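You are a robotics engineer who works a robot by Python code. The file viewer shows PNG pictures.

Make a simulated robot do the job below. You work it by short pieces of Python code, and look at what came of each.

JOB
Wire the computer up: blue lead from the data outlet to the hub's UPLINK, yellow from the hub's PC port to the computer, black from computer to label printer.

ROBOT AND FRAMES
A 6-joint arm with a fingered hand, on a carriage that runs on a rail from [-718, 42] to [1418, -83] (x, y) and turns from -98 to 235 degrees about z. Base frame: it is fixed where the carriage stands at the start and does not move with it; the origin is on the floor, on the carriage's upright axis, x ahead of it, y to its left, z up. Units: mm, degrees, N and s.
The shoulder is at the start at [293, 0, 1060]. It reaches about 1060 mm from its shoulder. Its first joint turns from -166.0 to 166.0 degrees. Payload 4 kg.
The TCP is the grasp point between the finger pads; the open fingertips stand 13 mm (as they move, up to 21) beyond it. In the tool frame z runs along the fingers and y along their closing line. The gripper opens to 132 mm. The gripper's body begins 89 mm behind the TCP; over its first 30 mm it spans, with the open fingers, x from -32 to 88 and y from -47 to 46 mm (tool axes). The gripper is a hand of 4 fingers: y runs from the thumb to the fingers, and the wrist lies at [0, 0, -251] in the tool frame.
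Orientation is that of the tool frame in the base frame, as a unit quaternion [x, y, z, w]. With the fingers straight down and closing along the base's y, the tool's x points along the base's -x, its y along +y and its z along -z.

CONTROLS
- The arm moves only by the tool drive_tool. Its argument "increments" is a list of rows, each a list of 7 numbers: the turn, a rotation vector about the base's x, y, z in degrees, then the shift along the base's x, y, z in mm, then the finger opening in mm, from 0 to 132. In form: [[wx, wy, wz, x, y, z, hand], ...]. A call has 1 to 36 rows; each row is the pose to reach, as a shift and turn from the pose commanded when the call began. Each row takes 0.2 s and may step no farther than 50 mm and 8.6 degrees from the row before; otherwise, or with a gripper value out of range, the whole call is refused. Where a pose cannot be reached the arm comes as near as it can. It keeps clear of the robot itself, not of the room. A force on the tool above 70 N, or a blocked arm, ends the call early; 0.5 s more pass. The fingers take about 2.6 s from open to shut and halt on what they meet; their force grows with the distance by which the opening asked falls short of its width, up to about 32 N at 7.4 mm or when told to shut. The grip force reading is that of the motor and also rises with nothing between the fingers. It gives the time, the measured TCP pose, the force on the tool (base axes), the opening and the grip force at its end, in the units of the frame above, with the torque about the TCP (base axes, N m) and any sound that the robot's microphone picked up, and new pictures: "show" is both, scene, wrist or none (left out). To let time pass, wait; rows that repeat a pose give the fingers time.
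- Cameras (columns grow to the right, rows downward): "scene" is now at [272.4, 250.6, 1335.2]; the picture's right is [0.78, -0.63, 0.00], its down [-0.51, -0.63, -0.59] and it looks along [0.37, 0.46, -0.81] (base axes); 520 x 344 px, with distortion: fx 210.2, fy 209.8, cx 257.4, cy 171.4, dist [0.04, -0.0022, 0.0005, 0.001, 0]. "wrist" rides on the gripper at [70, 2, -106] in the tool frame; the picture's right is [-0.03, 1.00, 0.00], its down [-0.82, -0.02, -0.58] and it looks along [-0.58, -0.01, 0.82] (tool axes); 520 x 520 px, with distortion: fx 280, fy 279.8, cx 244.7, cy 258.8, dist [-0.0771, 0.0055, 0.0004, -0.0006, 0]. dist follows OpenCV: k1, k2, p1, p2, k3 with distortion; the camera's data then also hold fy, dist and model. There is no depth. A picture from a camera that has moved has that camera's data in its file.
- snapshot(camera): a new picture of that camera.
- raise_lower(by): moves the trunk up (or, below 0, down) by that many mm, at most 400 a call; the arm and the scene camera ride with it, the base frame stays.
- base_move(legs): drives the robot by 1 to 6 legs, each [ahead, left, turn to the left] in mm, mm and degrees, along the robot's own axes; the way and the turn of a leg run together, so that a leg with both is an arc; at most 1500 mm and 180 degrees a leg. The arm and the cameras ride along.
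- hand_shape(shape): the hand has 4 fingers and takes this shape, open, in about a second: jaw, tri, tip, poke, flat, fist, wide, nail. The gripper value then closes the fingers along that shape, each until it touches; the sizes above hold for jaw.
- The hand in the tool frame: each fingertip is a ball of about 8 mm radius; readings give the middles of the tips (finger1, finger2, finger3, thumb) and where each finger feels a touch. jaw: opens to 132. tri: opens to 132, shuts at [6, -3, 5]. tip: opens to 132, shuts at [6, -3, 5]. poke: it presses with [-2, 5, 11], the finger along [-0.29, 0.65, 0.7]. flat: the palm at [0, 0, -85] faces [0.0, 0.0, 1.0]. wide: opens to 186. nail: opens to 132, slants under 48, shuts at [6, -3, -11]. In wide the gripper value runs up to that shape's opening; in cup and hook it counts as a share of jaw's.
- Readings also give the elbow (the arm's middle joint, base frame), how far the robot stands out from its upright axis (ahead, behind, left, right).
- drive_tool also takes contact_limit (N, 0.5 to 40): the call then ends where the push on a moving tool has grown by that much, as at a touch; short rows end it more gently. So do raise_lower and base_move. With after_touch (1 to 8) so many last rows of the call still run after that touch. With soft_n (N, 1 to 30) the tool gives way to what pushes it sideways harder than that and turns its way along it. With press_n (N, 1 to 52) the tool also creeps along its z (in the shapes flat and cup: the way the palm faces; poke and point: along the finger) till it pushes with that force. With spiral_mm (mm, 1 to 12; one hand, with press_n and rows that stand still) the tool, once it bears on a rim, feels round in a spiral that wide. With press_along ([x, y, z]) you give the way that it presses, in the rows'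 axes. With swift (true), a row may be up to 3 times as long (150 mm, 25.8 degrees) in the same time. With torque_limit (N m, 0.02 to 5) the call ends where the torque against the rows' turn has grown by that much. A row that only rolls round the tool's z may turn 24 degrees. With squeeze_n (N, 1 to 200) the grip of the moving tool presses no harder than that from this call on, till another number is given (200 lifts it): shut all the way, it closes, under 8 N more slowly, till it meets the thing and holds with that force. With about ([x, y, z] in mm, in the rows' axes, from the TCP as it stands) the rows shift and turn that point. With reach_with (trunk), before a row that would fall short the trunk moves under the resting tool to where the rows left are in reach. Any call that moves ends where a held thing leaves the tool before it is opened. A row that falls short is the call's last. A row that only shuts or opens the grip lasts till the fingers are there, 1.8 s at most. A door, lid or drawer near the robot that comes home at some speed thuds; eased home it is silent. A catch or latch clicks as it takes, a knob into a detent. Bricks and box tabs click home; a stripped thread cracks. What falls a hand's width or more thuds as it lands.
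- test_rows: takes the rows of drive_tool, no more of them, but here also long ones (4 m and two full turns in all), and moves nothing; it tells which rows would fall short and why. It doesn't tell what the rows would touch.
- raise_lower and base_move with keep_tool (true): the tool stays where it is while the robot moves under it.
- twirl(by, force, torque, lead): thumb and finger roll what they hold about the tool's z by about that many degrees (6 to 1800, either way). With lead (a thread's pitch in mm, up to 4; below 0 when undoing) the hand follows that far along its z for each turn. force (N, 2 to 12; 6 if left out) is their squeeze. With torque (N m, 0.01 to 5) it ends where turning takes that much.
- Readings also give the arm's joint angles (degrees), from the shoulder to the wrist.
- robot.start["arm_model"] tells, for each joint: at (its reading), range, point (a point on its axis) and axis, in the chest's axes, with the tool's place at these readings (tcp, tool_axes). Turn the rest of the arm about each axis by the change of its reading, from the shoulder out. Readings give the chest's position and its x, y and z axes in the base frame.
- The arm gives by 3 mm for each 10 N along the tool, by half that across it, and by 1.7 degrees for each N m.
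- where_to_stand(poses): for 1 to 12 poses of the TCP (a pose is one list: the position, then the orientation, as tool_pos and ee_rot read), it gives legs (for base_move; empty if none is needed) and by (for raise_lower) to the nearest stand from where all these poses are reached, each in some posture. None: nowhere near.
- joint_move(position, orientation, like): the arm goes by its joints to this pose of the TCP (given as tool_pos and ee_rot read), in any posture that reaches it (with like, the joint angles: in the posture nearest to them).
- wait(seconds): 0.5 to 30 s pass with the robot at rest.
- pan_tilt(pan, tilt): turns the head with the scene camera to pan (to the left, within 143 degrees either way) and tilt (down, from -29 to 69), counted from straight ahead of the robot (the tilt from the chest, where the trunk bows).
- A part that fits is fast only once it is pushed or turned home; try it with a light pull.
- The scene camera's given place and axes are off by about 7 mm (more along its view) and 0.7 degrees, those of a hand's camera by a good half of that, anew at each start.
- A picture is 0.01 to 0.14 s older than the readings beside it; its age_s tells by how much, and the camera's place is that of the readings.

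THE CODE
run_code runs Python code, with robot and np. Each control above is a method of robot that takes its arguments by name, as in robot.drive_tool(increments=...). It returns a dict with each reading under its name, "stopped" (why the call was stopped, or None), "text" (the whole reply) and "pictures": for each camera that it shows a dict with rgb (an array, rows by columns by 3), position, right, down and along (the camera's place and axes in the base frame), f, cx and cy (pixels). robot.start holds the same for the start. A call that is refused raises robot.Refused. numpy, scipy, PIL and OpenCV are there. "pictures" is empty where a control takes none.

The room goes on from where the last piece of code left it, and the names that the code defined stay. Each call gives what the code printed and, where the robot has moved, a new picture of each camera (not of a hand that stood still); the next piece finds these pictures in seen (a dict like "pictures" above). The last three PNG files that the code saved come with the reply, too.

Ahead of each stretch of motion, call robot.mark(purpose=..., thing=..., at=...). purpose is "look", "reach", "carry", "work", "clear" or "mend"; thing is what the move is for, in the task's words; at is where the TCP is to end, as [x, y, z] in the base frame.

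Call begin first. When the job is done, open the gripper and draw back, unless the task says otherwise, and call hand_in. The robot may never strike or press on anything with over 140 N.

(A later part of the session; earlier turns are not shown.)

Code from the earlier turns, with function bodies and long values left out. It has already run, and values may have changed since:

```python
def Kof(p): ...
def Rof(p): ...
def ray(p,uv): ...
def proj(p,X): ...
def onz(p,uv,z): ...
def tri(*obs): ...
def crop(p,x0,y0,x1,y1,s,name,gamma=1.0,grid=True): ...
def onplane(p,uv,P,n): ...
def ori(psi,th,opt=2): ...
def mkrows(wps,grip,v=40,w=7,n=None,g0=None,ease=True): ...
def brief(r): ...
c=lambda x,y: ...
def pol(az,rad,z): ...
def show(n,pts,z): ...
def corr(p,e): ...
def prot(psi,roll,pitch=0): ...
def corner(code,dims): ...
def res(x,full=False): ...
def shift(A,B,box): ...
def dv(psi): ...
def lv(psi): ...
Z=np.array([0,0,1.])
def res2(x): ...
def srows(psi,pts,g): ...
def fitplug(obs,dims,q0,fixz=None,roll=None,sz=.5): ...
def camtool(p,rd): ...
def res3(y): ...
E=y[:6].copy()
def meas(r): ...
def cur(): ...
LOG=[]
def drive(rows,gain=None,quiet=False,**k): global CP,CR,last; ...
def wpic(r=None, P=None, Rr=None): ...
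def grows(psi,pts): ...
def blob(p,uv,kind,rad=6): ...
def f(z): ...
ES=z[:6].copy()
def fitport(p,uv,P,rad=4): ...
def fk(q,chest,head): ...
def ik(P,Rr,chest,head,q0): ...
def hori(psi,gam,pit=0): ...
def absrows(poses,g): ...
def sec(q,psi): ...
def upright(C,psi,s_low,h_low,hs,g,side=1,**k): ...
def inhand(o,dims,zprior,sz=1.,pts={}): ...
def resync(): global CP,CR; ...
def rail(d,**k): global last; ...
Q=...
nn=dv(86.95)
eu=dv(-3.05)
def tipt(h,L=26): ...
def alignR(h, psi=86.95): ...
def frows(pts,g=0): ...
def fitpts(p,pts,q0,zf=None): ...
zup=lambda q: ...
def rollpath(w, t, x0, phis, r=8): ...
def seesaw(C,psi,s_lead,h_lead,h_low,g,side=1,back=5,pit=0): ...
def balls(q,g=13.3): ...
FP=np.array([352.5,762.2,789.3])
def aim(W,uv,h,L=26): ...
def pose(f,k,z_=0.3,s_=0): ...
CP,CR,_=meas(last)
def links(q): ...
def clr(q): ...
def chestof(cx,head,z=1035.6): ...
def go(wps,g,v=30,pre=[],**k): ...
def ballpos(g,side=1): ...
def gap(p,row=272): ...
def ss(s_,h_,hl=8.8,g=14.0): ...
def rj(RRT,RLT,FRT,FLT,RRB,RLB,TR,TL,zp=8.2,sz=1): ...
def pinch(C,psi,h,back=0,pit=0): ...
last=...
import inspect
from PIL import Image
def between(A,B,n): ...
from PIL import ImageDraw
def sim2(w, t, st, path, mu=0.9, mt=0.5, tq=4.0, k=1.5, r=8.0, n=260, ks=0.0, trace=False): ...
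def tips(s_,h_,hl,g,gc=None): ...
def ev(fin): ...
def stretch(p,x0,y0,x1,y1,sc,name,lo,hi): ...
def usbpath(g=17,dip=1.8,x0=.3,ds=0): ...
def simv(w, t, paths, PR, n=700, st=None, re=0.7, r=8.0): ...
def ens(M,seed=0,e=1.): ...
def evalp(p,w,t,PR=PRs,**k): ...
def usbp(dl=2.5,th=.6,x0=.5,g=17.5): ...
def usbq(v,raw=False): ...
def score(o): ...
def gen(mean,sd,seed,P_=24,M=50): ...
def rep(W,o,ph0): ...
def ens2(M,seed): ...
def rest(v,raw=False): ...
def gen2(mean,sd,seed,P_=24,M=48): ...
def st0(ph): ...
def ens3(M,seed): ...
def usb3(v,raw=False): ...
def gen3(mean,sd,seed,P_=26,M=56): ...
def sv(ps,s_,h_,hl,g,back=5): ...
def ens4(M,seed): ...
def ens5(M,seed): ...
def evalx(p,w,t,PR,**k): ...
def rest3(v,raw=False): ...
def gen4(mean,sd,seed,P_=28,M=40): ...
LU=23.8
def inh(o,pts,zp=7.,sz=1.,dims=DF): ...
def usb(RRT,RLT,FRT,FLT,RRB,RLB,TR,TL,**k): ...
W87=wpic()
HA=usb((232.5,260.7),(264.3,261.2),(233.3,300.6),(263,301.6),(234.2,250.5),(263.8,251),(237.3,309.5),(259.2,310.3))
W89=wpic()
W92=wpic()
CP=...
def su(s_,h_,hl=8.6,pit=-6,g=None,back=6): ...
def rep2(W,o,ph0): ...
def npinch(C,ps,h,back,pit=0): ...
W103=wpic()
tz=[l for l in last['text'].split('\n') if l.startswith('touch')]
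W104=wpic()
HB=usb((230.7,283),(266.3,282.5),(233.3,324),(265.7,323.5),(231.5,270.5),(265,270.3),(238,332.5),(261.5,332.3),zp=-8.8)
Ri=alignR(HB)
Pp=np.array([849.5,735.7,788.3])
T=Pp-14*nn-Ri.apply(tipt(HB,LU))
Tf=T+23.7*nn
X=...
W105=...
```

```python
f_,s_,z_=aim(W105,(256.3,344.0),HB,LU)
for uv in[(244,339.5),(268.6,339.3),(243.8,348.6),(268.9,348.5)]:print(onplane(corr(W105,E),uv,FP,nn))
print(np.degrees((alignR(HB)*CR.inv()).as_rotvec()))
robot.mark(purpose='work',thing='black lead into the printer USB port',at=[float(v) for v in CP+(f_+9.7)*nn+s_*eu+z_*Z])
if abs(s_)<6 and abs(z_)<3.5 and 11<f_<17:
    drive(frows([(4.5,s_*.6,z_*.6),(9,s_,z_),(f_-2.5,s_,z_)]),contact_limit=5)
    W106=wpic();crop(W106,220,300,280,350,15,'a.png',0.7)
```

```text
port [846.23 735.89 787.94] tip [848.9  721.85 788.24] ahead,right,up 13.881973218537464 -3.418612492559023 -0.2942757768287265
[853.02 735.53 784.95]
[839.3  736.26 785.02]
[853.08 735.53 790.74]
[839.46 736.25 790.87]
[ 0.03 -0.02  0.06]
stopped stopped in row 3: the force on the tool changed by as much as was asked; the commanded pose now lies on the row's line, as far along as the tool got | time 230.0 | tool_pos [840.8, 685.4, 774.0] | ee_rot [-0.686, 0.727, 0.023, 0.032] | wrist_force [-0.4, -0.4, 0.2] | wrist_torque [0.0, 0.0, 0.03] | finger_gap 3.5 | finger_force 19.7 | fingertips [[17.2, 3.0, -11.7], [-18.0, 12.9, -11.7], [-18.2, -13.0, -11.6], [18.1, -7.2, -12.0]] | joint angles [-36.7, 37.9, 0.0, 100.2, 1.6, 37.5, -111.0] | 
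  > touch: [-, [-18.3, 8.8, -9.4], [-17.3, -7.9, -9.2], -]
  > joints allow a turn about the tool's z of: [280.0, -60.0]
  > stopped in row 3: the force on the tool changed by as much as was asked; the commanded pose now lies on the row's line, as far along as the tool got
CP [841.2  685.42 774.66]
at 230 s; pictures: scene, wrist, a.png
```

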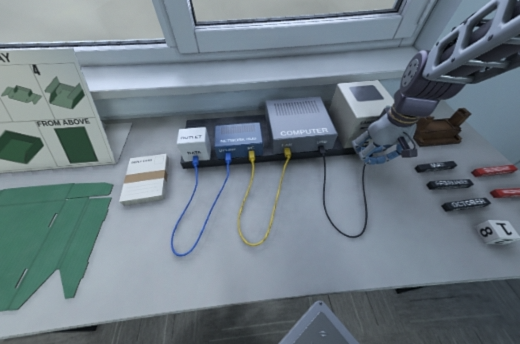

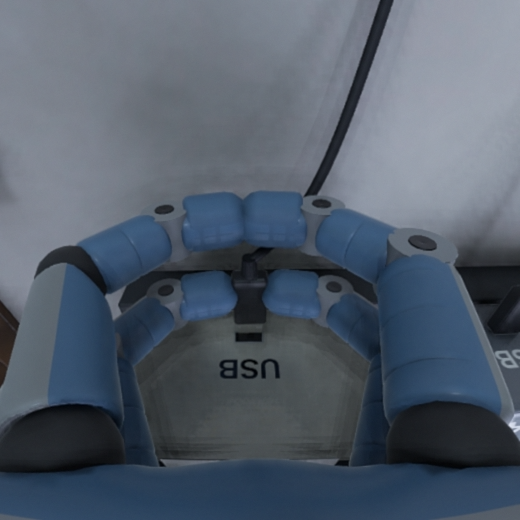

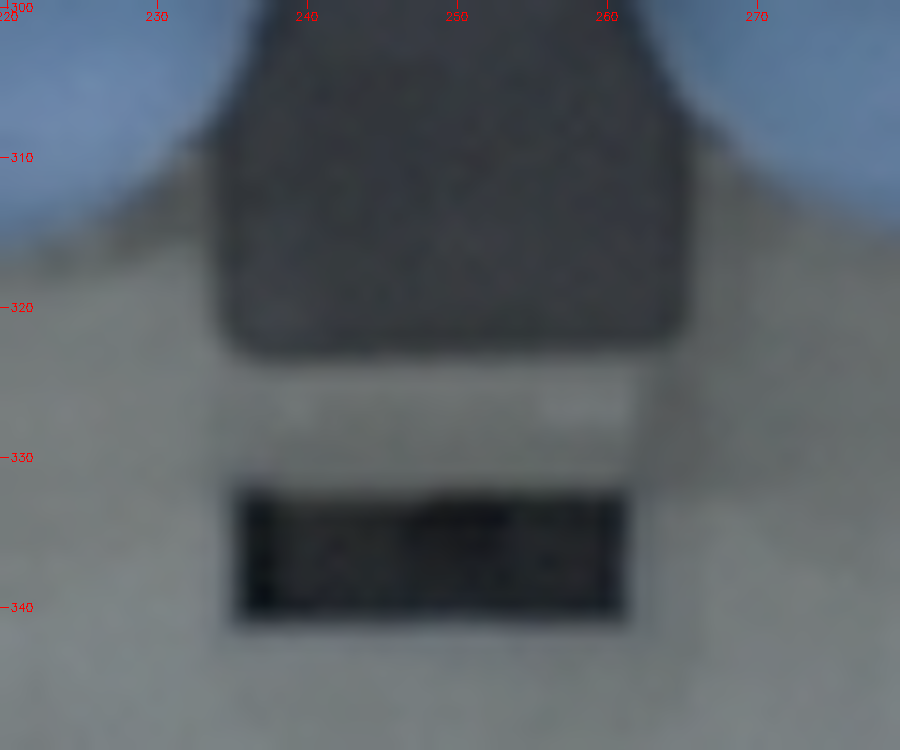

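```python
print(last['text'])
S=robot.snapshot(camera='scene')['pictures']['scene'];Sc=corr(S,ES)
crop(S,330,70,450,180,10,'a.png',0.8)
im=Image.open('a.png').convert('RGB');d=ImageDraw.Draw(im)
for nm,pt in dict(palm=(-32,0,-89),box=(-65,0,-119),b2=(-65,0,-135),cam=(70,2,-106),tcp=(0,0,0)).items():
    u=proj(Sc,(CP+CR.apply(pt)-[1.2,1.05,0])[None])[0];x,y=(u[0]+.5-330)*10,(u[1]+.5-70)*10;d.ellipse([x-4,y-4,x+4,y+4],outline=(255,0,0));d.text((x+6,y),nm,fill=(255,255,0))
im.save('b.png')
Image.fromarray(np.clip((W106['rgb']/255.)**.6*255,0,255).astype(np.uint8)).resize((1040,1040),Image.LANCZOS).save('c.png')
print(aim(W106,(248.2,336.6),HB,LU))
```

```text
time: 230.0
tool_pos: [840.8, 685.4, 774.0]
ee_rot: [-0.686, 0.727, 0.023, 0.032]
wrist_force: [-0.4, -0.4, 0.2]
wrist_torque: [0.0, 0.0, 0.03]
finger_gap: 3.5
finger_force: 19.7
shape: nail
fingertips: [[17.2, 3.0, -11.7], [-18.0, 12.9, -11.7], [-18.2, -13.0, -11.6], [18.1, -7.2, -12.0]]
touch: [-, [-18.3, 8.8, -9.4], [-17.3, -7.9, -9.2], -]
joint angles: [-36.7, 37.9, 0.0, 100.2, 1.6, 37.5, -111.0]
elbow: [729.2, 408.0, 1274.0]
joints allow a turn about the tool's z of: [280.0, -60.0]
trunk travel left (down, up): [-282.0, 346.0]
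robot x, y, heading: [336.2, -18.1, 30.1]
stands out: [1122.0, 1120.0, 859.0, 902.0]
chest position: [613.4, 139.5, 968.0]
chest axes: [[0.8636, 0.5043, 0.0], [-0.5043, 0.8636, 0.0], [0.0, 0.0, 1.0]]
head pan, tilt: [50.8, 53.8]
stopped in row 3: the force on the tool changed by as much as was asked; the commanded pose now lies on the row's line, as far along as the tool got
port [846.01 735.9  786.8 ] tip [844.84 730.54 786.21] ahead,right,up 5.4181657218377115 0.8881179320930503 0.5896567034640157
(np.float64(5.4181657218377115), np.float64(0.8881179320930503), np.float64(0.5896567034640157))
at 230 s; pictures: a.png, b.png, c.png
```

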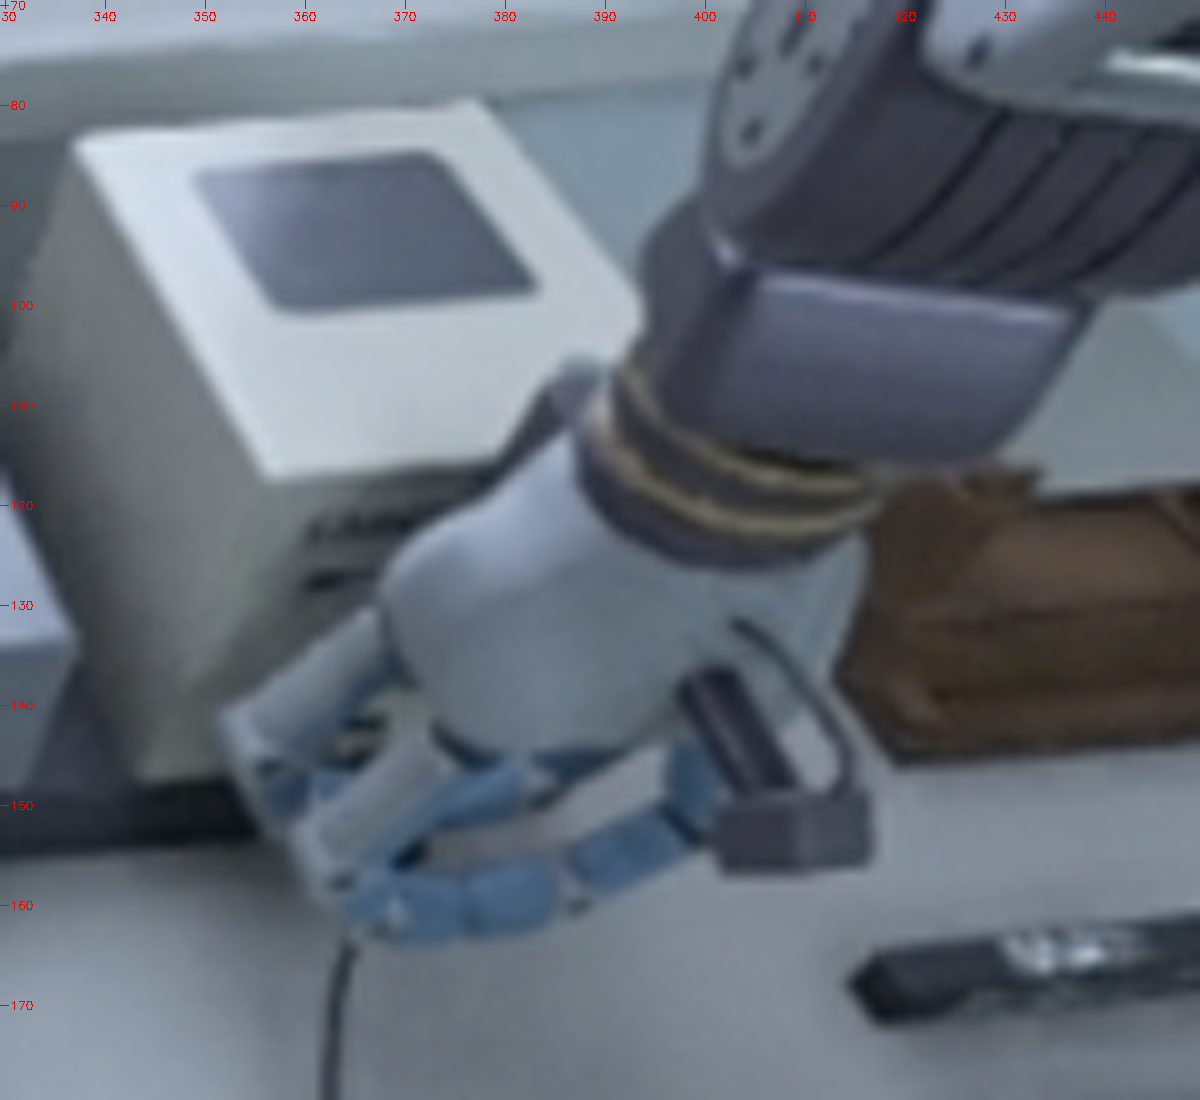

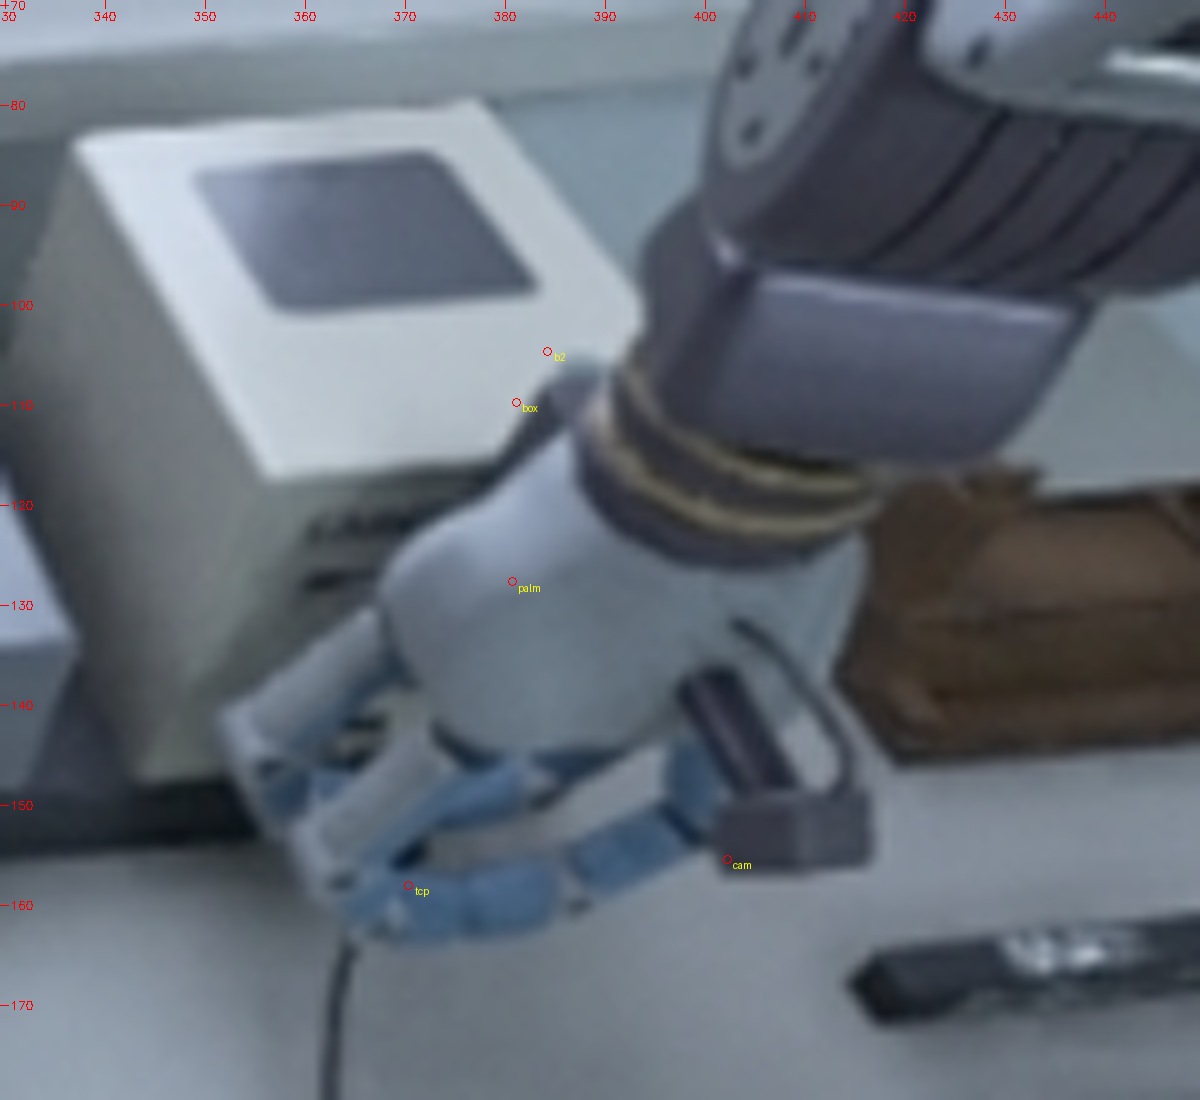

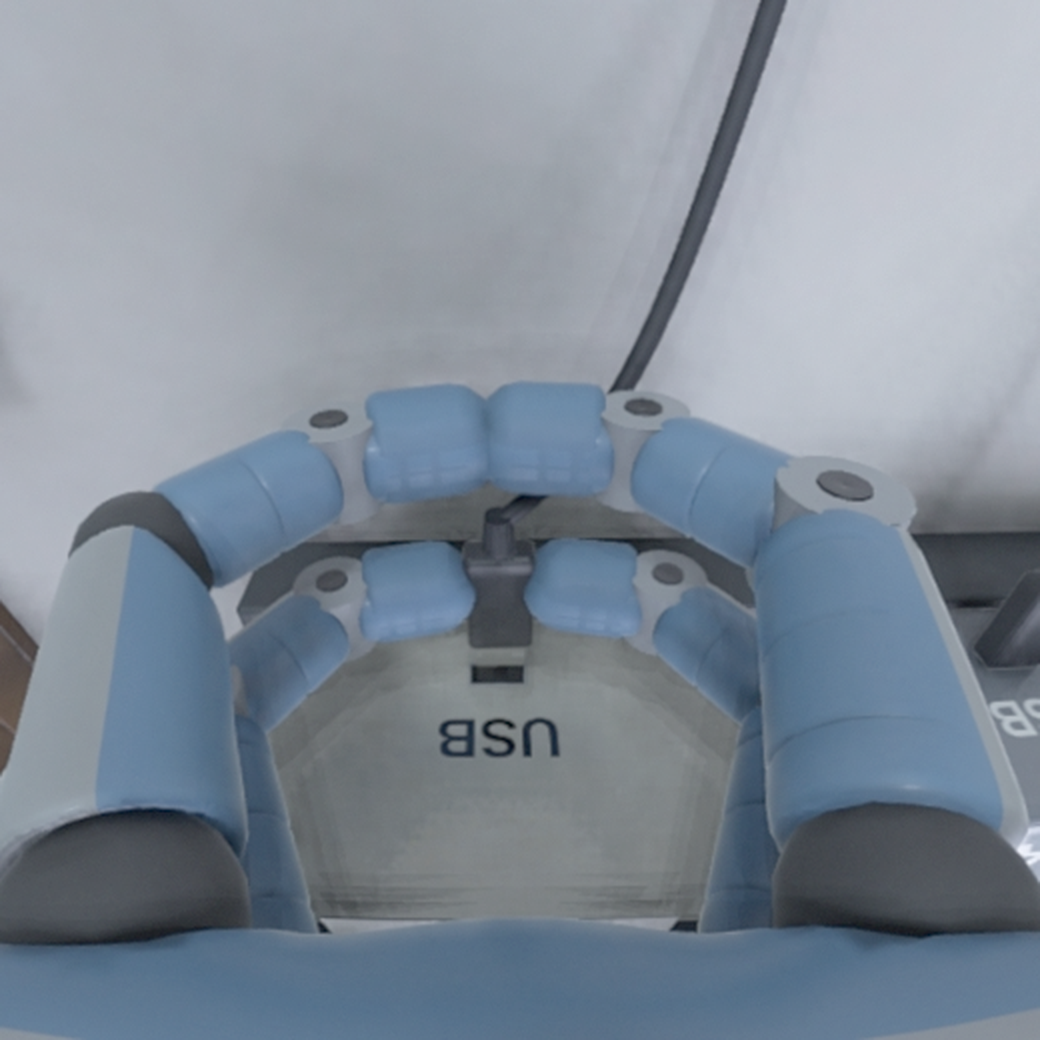

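```python
drive(frows([(1.2,.6,.6),(2.5,.9,.9)]));print(last['text'])
W107=wpic();crop(W107,220,300,280,350,15,'a.png',0.7)
```

```text
resid [ 0.92 -2.15  1.  ] [0. 0. 0.]
stopped None | time 230.8 | tool_pos [843.2, 685.2, 777.3] | ee_rot [-0.686, 0.727, 0.023, 0.032] | wrist_force [-0.9, -6.1, -0.4] | wrist_torque [0.02, -0.03, 0.03] | finger_gap 3.5 | finger_force 20.1 | fingertips [[17.2, 3.0, -11.7], [-18.0, 12.9, -11.7], [-18.2, -13.0, -11.6], [18.1, -7.2, -12.0]] | joint angles [-36.6, 37.9, 0.0, 100.0, 1.6, 37.8, -111.1] | 
  > touch: [-, [-18.1, 8.6, -8.9], [-18.3, -8.7, -8.9], -]
  > joints allow a turn about the tool's z of: [280.0, -60.0]
CP [842.46 687.34 775.81]
time: 230.8
tool_pos: [843.2, 685.2, 777.3]
ee_rot: [-0.686, 0.727, 0.023, 0.032]
wrist_force: [-0.9, -6.1, -0.4]
wrist_torque: [0.02, -0.03, 0.03]
finger_gap: 3.5
finger_force: 20.1
shape: nail
fingertips: [[17.2, 3.0, -11.7], [-18.0, 12.9, -11.7], [-18.2, -13.0, -11.6], [18.1, -7.2, -12.0]]
touch: [-, [-18.1, 8.6, -8.9], [-18.3, -8.7, -8.9], -]
joint angles: [-36.6, 37.9, 0.0, 100.0, 1.6, 37.8, -111.1]
elbow: [729.2, 408.0, 1274.0]
joints allow a turn about the tool's z of: [280.0, -60.0]
trunk travel left (down, up): [-282.0, 346.0]
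robot x, y, heading: [336.2, -18.1, 30.1]
stands out: [1122.0, 1120.0, 858.0, 902.0]
chest position: [613.4, 139.3, 968.0]
chest axes: [[0.8637, 0.504, 0.0001], [-0.504, 0.8637, 0.0001], [0.0, -0.0001, 1.0]]
head pan, tilt: [50.8, 53.8]
at 231 s; pictures: scene, wrist, a.png
```

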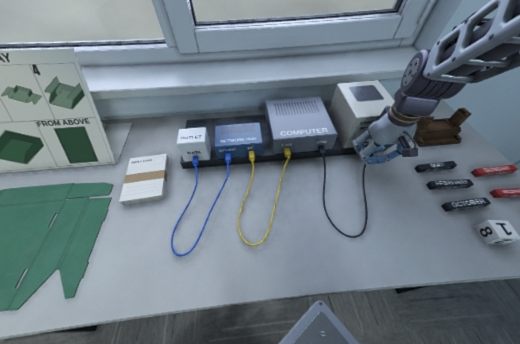

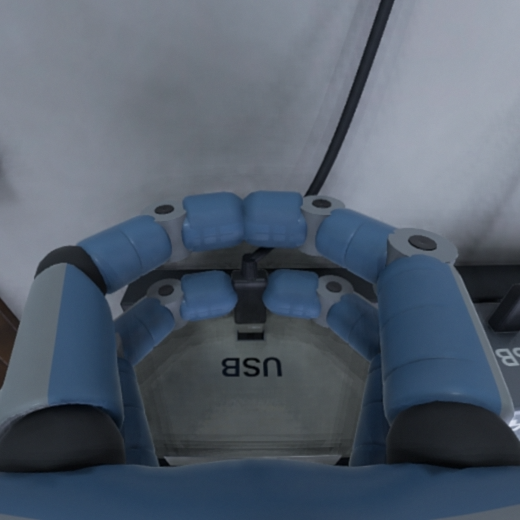

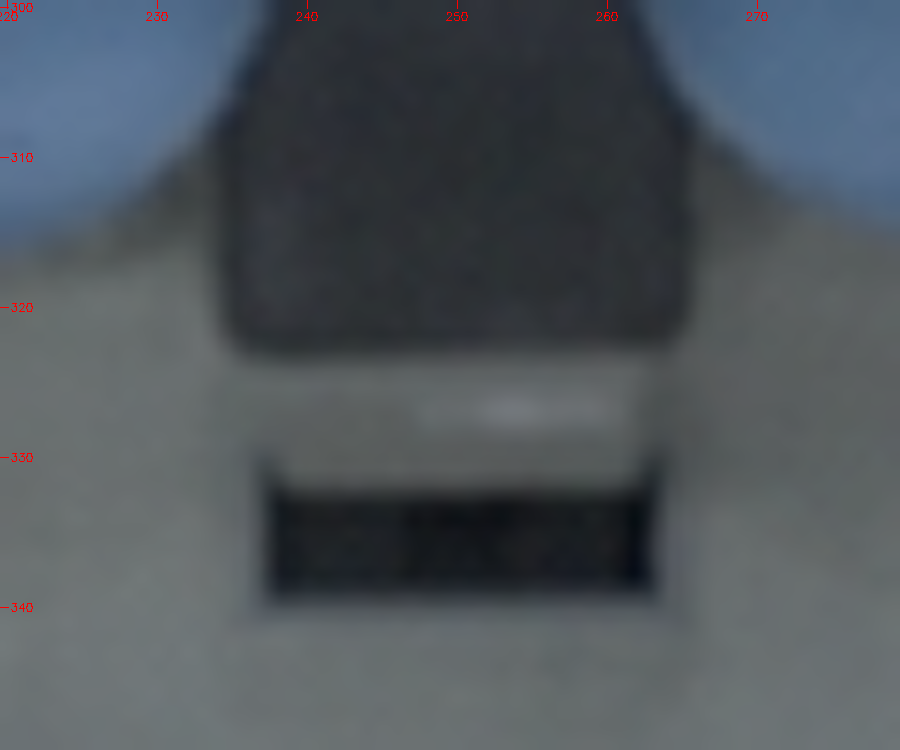

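```python
crop(W92,0,270,50,310,16,'a.png',0.9)
def trip(obs):
    A=np.zeros((3,3));b=np.zeros(3)
    for W,uv in obs:
        p_=corr(W,E);d=ray(p_,np.array(uv,float));d=np.ravel(d);d=d/np.linalg.norm(d);M_=np.eye(3)-np.outer(d,d);A+=M_;b+=M_@np.array(p_['position'])
    return np.linalg.solve(A,b)
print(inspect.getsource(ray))
X=trip([(W87,(29.8,311.4)),(W105,(256.3,344.0))]);print(X,(X-FP)@nn)
X=trip([(W87,(29.8,311.4)),(W106,(248.2,336.6))]);print(X,(X-FP)@nn)
FP0=FP.copy()
for sh in(4,5,6):
    FP=FP0-sh*nn;print(sh);aim(W106,(248.2,336.6),HB,LU)
FP=FP0.copy()
W107m=wpic(P=np.array(last['tool_pos']))
Q=onplane(corr(W107,E),(250.3,335.1),FP,nn);print(Q,CP+CR.apply(tipt(HB,LU)))
# where the slot lies if the nose's tip is on the face, all in the hand's own frame
for W,uv in[(W107,(250.3,335.1))]:
    tp=CP+CR.apply(tipt(HB,LU));Q=onplane(corr(W,E),uv,tp,nn);print('right,up',(Q-tp)@eu,(Q-tp)[2])
    print([np.round(onplane(corr(W,E),u_,tp,nn),1) for u_ in[(237.3,339.7),(263.3,339.6)]])
```

```text
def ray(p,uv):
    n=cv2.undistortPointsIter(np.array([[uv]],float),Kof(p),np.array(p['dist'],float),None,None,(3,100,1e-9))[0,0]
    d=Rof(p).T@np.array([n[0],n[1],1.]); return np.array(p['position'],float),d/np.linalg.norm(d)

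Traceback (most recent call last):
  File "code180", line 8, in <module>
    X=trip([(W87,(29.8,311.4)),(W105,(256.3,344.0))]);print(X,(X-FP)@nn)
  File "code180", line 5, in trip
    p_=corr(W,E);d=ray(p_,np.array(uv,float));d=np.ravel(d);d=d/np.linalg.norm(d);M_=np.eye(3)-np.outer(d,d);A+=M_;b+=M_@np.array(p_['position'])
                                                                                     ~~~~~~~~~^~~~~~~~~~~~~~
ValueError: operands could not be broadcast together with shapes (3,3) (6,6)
at 231 s; pictures: a.png
```

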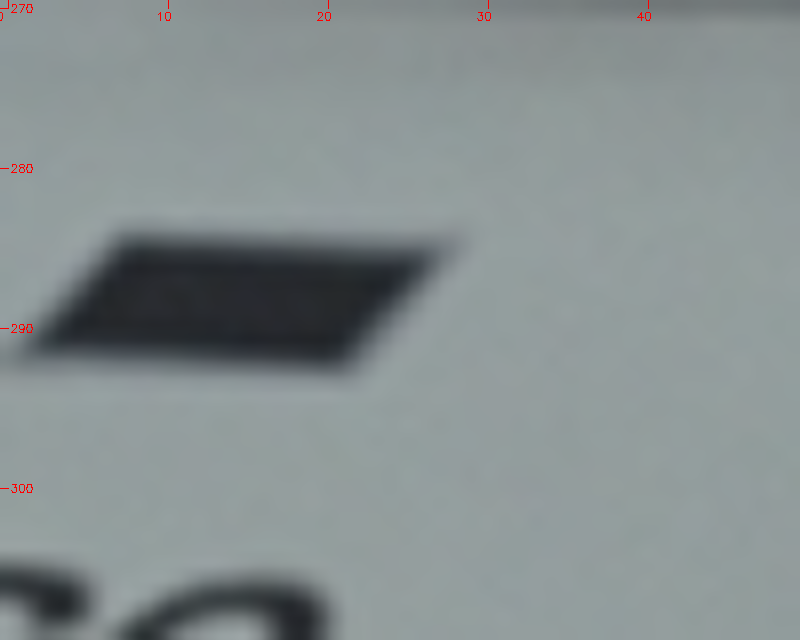

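```python
def trip(obs):
    A=np.zeros((3,3));b=np.zeros(3)
    for W,uv in obs:
        o_,d=ray(corr(W,E),np.array(uv,float));M_=np.eye(3)-np.outer(d,d);A+=M_;b+=M_@o_
    return np.linalg.solve(A,b)
for a_ in[(W87,(29.8,311.4)),(W92,(14.3,288.4))]:
  for b_ in[(W105,(256.3,344.0)),(W106,(248.2,336.6))]:
    X=trip([a_,b_]);print(X,round((X-FP)@nn,1))
tp=CP+CR.apply(tipt(HB,LU));Q=onplane(corr(W107,E),(250.3,335.1),tp,nn);print('nose on the face: right,up',(Q-tp)@eu,(Q-tp)[2])
print([np.round(onplane(corr(W107,E),u_,tp,nn)-tp,1) for u_ in[(237.3,339.7),(263.3,339.6)]])
# the same reckoning for the computer's slot at its mouth, as a check
W=W89;print('A at mouth');import copy
Pa=np.array(LOG[[i for i,l in enumerate(LOG) if abs(l[0]['time']-200.6)<.06][0]][1]);Ra=LOG[[i for i,l in enumerate(LOG) if abs(l[0]['time']-200.6)<.06][0]][2]
tpa=Pa+Ra.apply(tipt(HA,LU));print([np.round(onplane(corr(W,E),u_,tpa,nn)-tpa,1) for u_ in[(235.3,310.4),(259.4,311.2)]])
```

```text
[846.05 730.94 791.31] -5.0
[845.65 730.4  791.24] -5.5
[845.71 728.11 791.62] -7.8
[845.31 727.71 791.5 ] -8.2
nose on the face: right,up -0.2803877705610864 3.411756357531999
[array([ 6.3, -0.3,  6.1]), array([-6.8,  0.4,  6.2])]
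A at mouth
[array([ 7.2, -0.4,  2.3]), array([-6.2,  0.3,  2.4])]
at 231 s; pictures: none, as the robot has not moved
```

```python
FP=FP0-5*nn
robot.mark(purpose='mend',thing='black lead into the printer USB port',at=[float(v) for v in CP+3.4*Z+8*nn])
drive(frows([(-3,0,.3),(-4,-.3,3.4)]))
W108=wpic();crop(W108,220,300,280,350,15,'a.png',0.7)
```

```text
Traceback (most recent call last):
  File "code182", line 1, in <module>
    FP=FP0-5*nn
       ^^^
NameError: name 'FP0' is not defined
at 231 s; pictures: none, as the robot has not moved
```

```python
FP0=FP.copy();FP=FP0-5*nn
robot.mark(purpose='mend',thing='black lead into the printer USB port',at=[float(v) for v in CP+3.4*Z-4*nn])
drive(frows([(-3,0,.3),(-4,-.3,3.4)]))
W108=wpic();crop(W108,220,300,280,350,15,'a.png',0.7)
```

```text
resid [-0.25  1.16  0.61] [ 0.16 -0.    0.  ]
stopped None | time 231.4 | tool_pos [841.1, 684.9, 779.1] | ee_rot [-0.686, 0.727, 0.024, 0.033] | wrist_force [-1.6, -0.4, 0.4] | wrist_torque [0.04, 0.01, 0.0] | finger_gap 3.5 | finger_force 20.2 | fingertips [[17.2, 3.0, -11.7], [-18.0, 12.9, -11.7], [-18.2, -13.0, -11.6], [18.1, -7.2, -12.0]] | joint angles [-36.5, 37.3, 0.0, 100.4, 1.6, 37.7, -111.1] | 
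  > touch: [-, [-18.4, 7.6, -10.6], [-18.1, -7.5, -11.0], -]
  > joints allow a turn about the tool's z of: [280.0, -60.0]
CP [841.89 683.65 779.36]
at 231 s; pictures: scene, wrist, a.png
```

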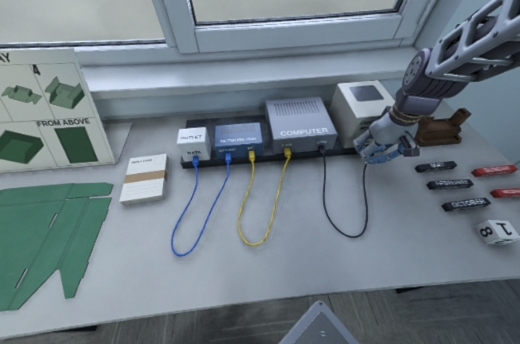

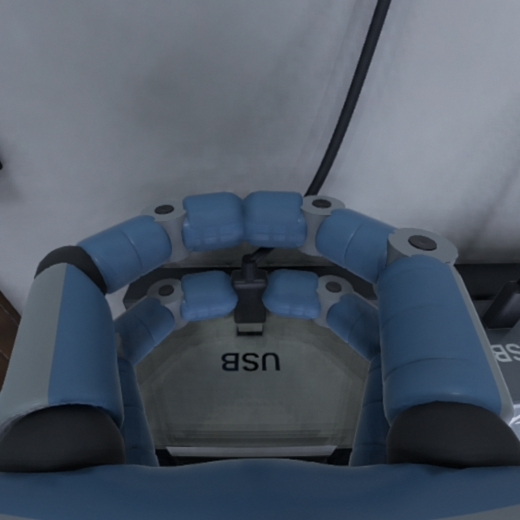

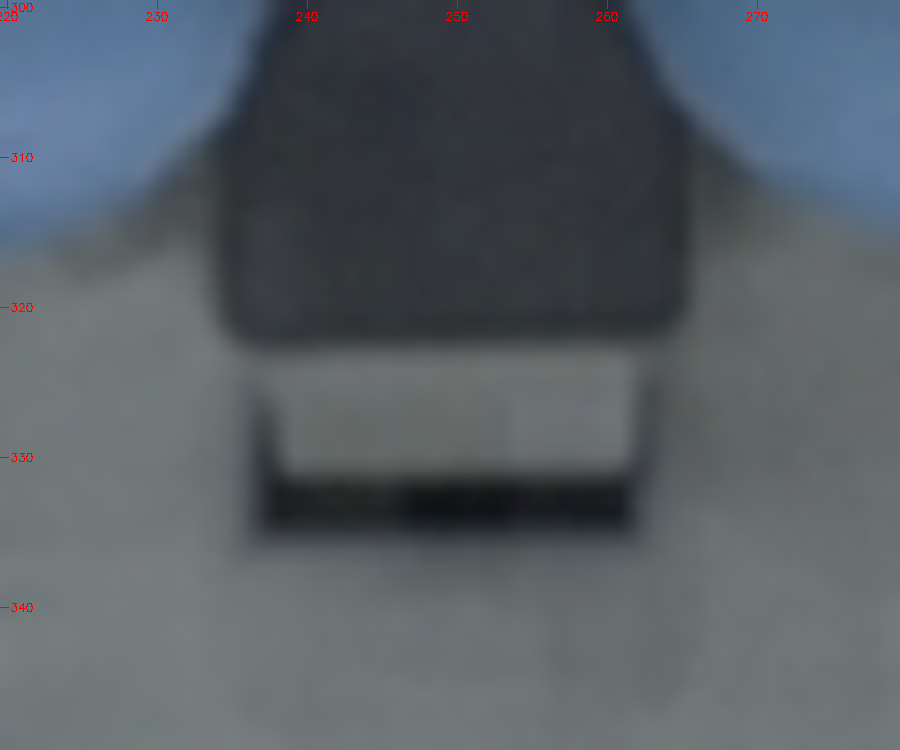

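```python
crop(W108,210,250,290,345,10,'b.png',0.7)
HB2=usb((230.7,283),(266.3,282.5),(233.3,323.2),(265.7,322.5),(231.5,270.5),(265,270.3),(238.2,331.4),(261.7,331.2),zp=-8.8)
tp=CP+CR.apply(tipt(HB2,LU))
for d_ in(0,.8,1.6):
    print(d_,[np.round(onplane(corr(W108,E),u_,tp+d_*nn,nn)-tp,1) for u_ in[(236.6,335.2),(262.7,335.0)]])
print(np.degrees((alignR(HB2)*CR.inv()).as_rotvec()))
```

```text
in hand: centre [-22.19  -1.17  -9.69] yaw,roll,pitch [ 0.31  0.69 -5.68] rms 0.76
0 [array([ 6.7, -0.4,  4.1]), array([-6.5,  0.3,  4.2])]
0.8 [array([6.8, 0.4, 3.5]), array([-6.5,  1.1,  3.6])]
1.6 [array([6.9, 1.2, 3. ]), array([-6.5,  1.9,  3.1])]
[ 1.15 -0.13 -0.  ]
at 231 s; pictures: b.png
```

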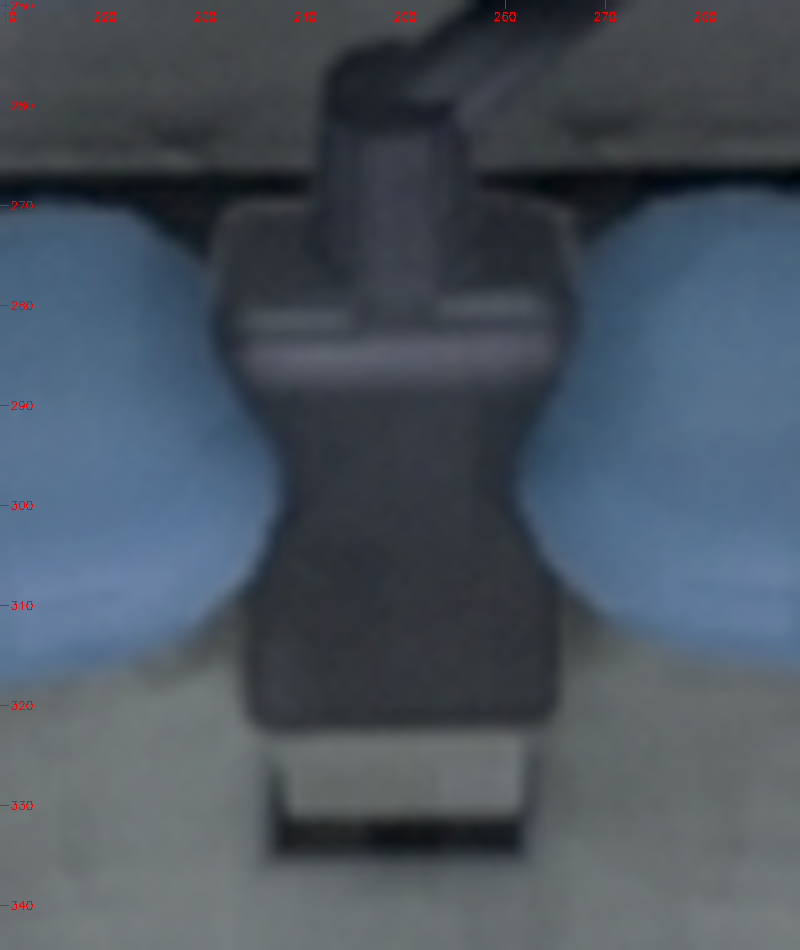

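```python
robot.mark(purpose='work',thing='black lead into the printer USB port',at=[float(v) for v in CP+11*nn+.9*Z])
P_b=CP.copy()
drive(frows([(0,.2,.9),(2,.2,.9),(4,.2,.9),(6,.2,.9)]),contact_limit=9)
W109=wpic();crop(W109,210,250,290,345,10,'a.png',0.7);print((CP-P_b)@nn)
```

```text
resid [ 0.29 -0.35  0.5 ] [-0.05  0.   -0.  ]
stopped None | time 232.7 | tool_pos [842.1, 689.4, 780.7] | ee_rot [-0.686, 0.727, 0.023, 0.032] | wrist_force [-1.6, -5.0, 0.0] | wrist_torque [0.09, 0.0, 0.01] | finger_gap 3.5 | finger_force 19.7 | fingertips [[17.2, 3.0, -11.7], [-18.0, 12.9, -11.7], [-18.2, -13.0, -11.6], [18.1, -7.2, -12.0]] | joint angles [-36.7, 37.8, 0.0, 99.3, 1.6, 38.5, -111.0] | 
  > touch: [-, [-19.3, 8.0, -10.3], [-17.9, -8.0, -9.2], -]
  > joints allow a turn about the tool's z of: [280.0, -60.0]
CP [842.48 689.54 780.38]
5.915655425110517
at 233 s; pictures: scene, wrist, a.png
```

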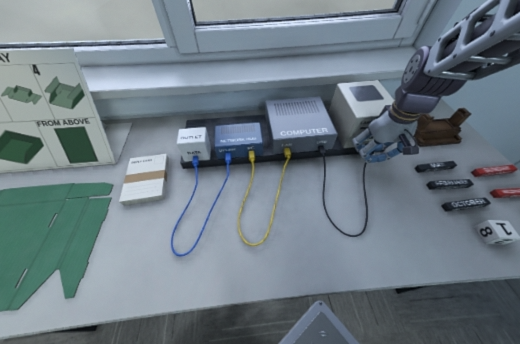

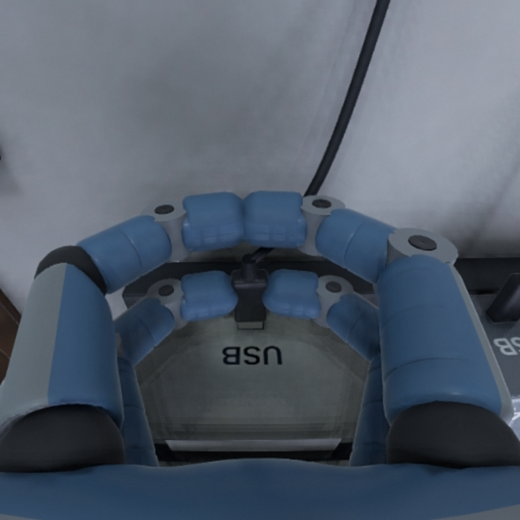

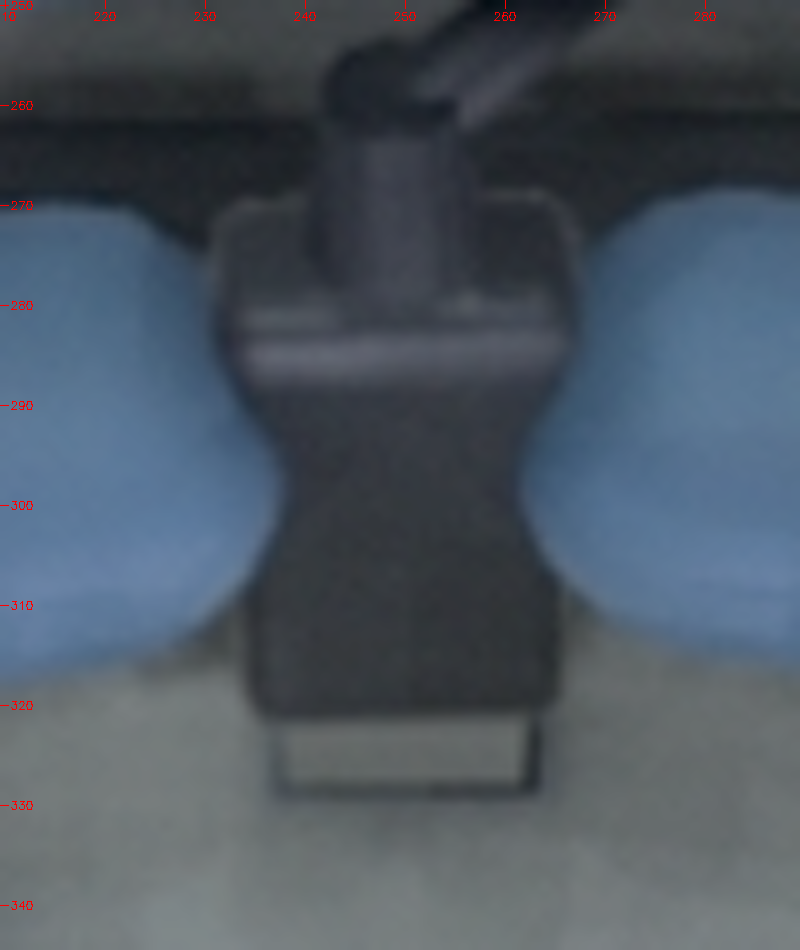

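```python
P_b=CP.copy()
drive(frows([(1.5,-.3,-.5),(3.5,-.4,-.8),(5.5,-.4,-.8),(7.5,-.4,-.8),(9.2,-.4,-.8),(10.3,-.4,-.8)]),contact_limit=13)
W110=wpic();crop(W110,210,250,290,345,10,'a.png',0.7);print((CP-P_b)@nn)
```

```text
resid [ 0.95 -4.3   0.87] [0.05 0.08 0.  ]
stopped None | time 234.2 | tool_pos [844.1, 695.8, 779.2] | ee_rot [-0.686, 0.727, 0.024, 0.032] | wrist_force [-1.2, -14.1, 0.8] | wrist_torque [0.16, 0.01, 0.04] | finger_gap 3.5 | finger_force 20.4 | fingertips [[17.2, 3.0, -11.7], [-18.0, 12.9, -11.7], [-18.2, -13.0, -11.6], [18.1, -7.2, -12.0]] | joint angles [-36.9, 38.5, 0.0, 97.9, 1.6, 39.2, -110.7] | 
  > touch: [-, [-18.4, 8.2, -10.6], [-19.4, -7.1, -10.4], -]
  > joints allow a turn about the tool's z of: [280.0, -60.0]
  > heard: snap
CP [842.87 698.77 779.8 ]
9.239457920112633
at 234 s; pictures: scene, wrist, a.png
```

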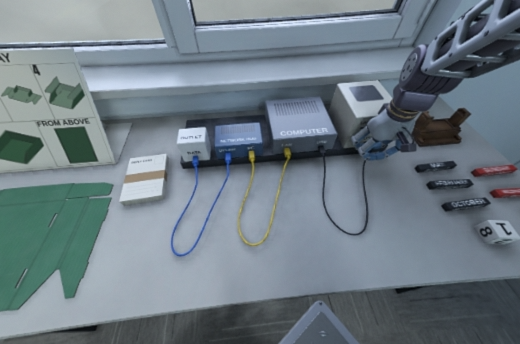

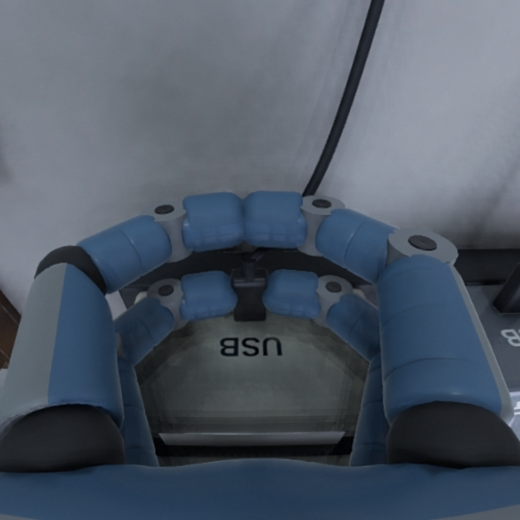

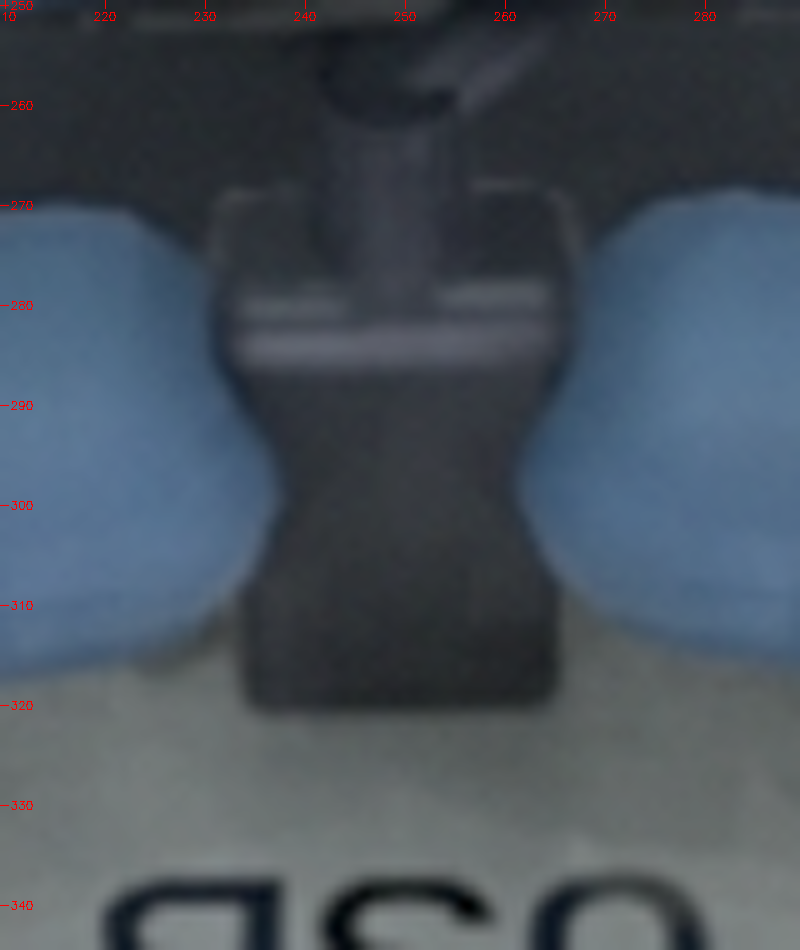

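```python
drive(frows([(-2.5,0,0),(-5,0,0),(-6.7,0,0)]))
W111=wpic();crop(W111,210,250,290,345,10,'a.png',0.7)
```

```text
resid [-0.03  3.85  2.32] [ 0.19 -0.11 -0.  ]
stopped None | time 235.0 | tool_pos [842.4, 695.9, 781.6] | ee_rot [-0.686, 0.727, 0.024, 0.034] | wrist_force [2.0, 0.4, 0.7] | wrist_torque [0.0, 0.02, -0.05] | finger_gap 3.5 | finger_force 20.2 | fingertips [[17.2, 3.0, -11.7], [-18.0, 12.9, -11.7], [-18.2, -13.0, -11.6], [18.1, -7.2, -12.0]] | joint angles [-36.9, 38.3, 0.0, 98.3, 1.6, 38.8, -110.7] | 
  > touch: [-, [-19.1, 7.7, -9.3], [-19.7, -8.8, -7.9], -]
  > joints allow a turn about the tool's z of: [280.0, -60.0]
CP [842.5  693.04 780.38]
at 235 s; pictures: scene, wrist, a.png
```

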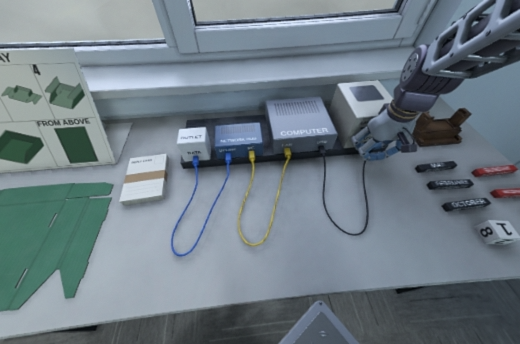

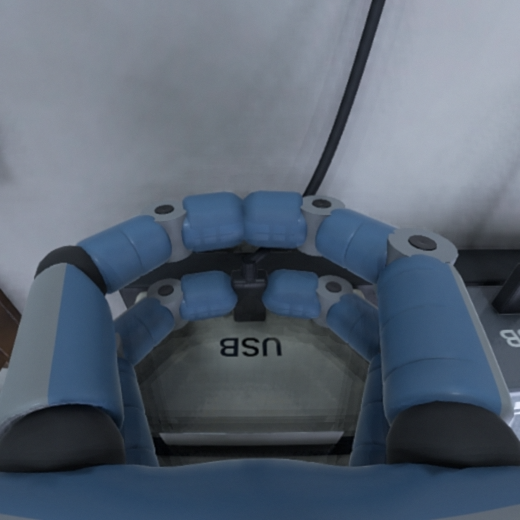

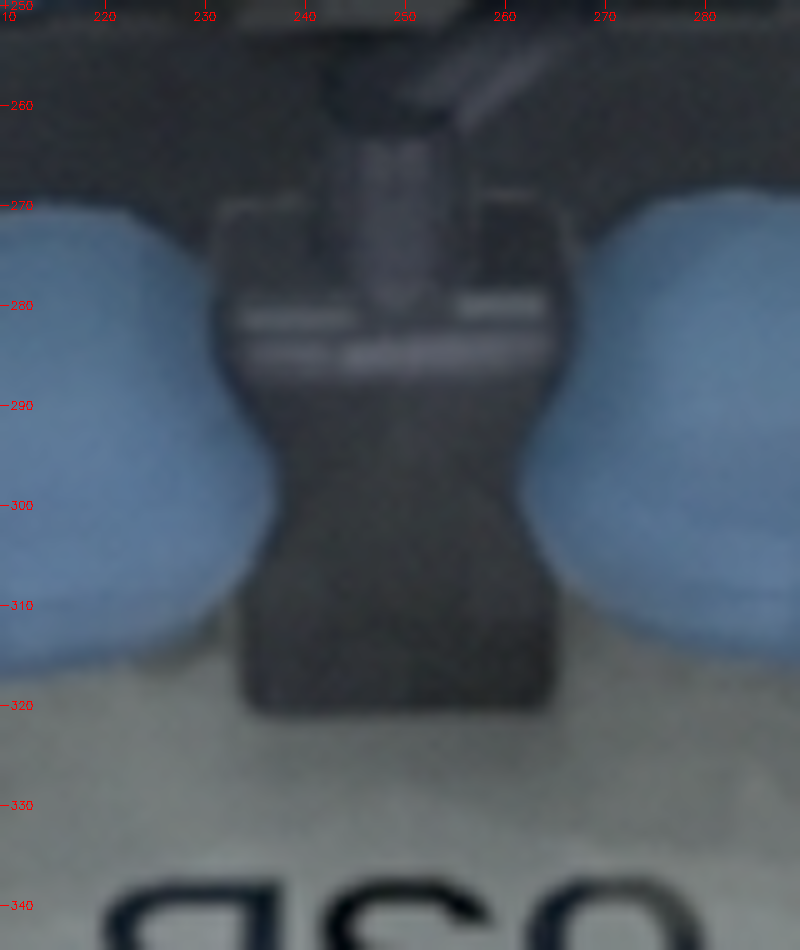

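```python
drive(frows([(-1.3,0,0)]))
W112=wpic();crop(W112,210,250,290,345,10,'a.png',0.7)
```

```text
resid [0.25 3.79 0.19] [ 0.13 -0.08 -0.  ]
stopped None | time 235.6 | tool_pos [842.7, 695.1, 779.8] | ee_rot [-0.686, 0.727, 0.024, 0.034] | wrist_force [2.0, 4.8, -0.8] | wrist_torque [-0.09, 0.03, -0.01] | finger_gap 3.5 | finger_force 19.6 | fingertips [[17.2, 3.0, -11.7], [-18.0, 12.9, -11.7], [-18.2, -13.0, -11.6], [18.1, -7.2, -12.0]] | joint angles [-36.9, 38.2, 0.0, 98.4, 1.5, 38.8, -110.6] | 
  > touch: [-, [-18.7, 8.4, -8.5], [-18.7, -7.6, -8.8], -]
  > joints allow a turn about the tool's z of: [280.0, -60.0]
CP [842.49 692.69 780.43]
at 236 s; pictures: scene, wrist, a.png
```

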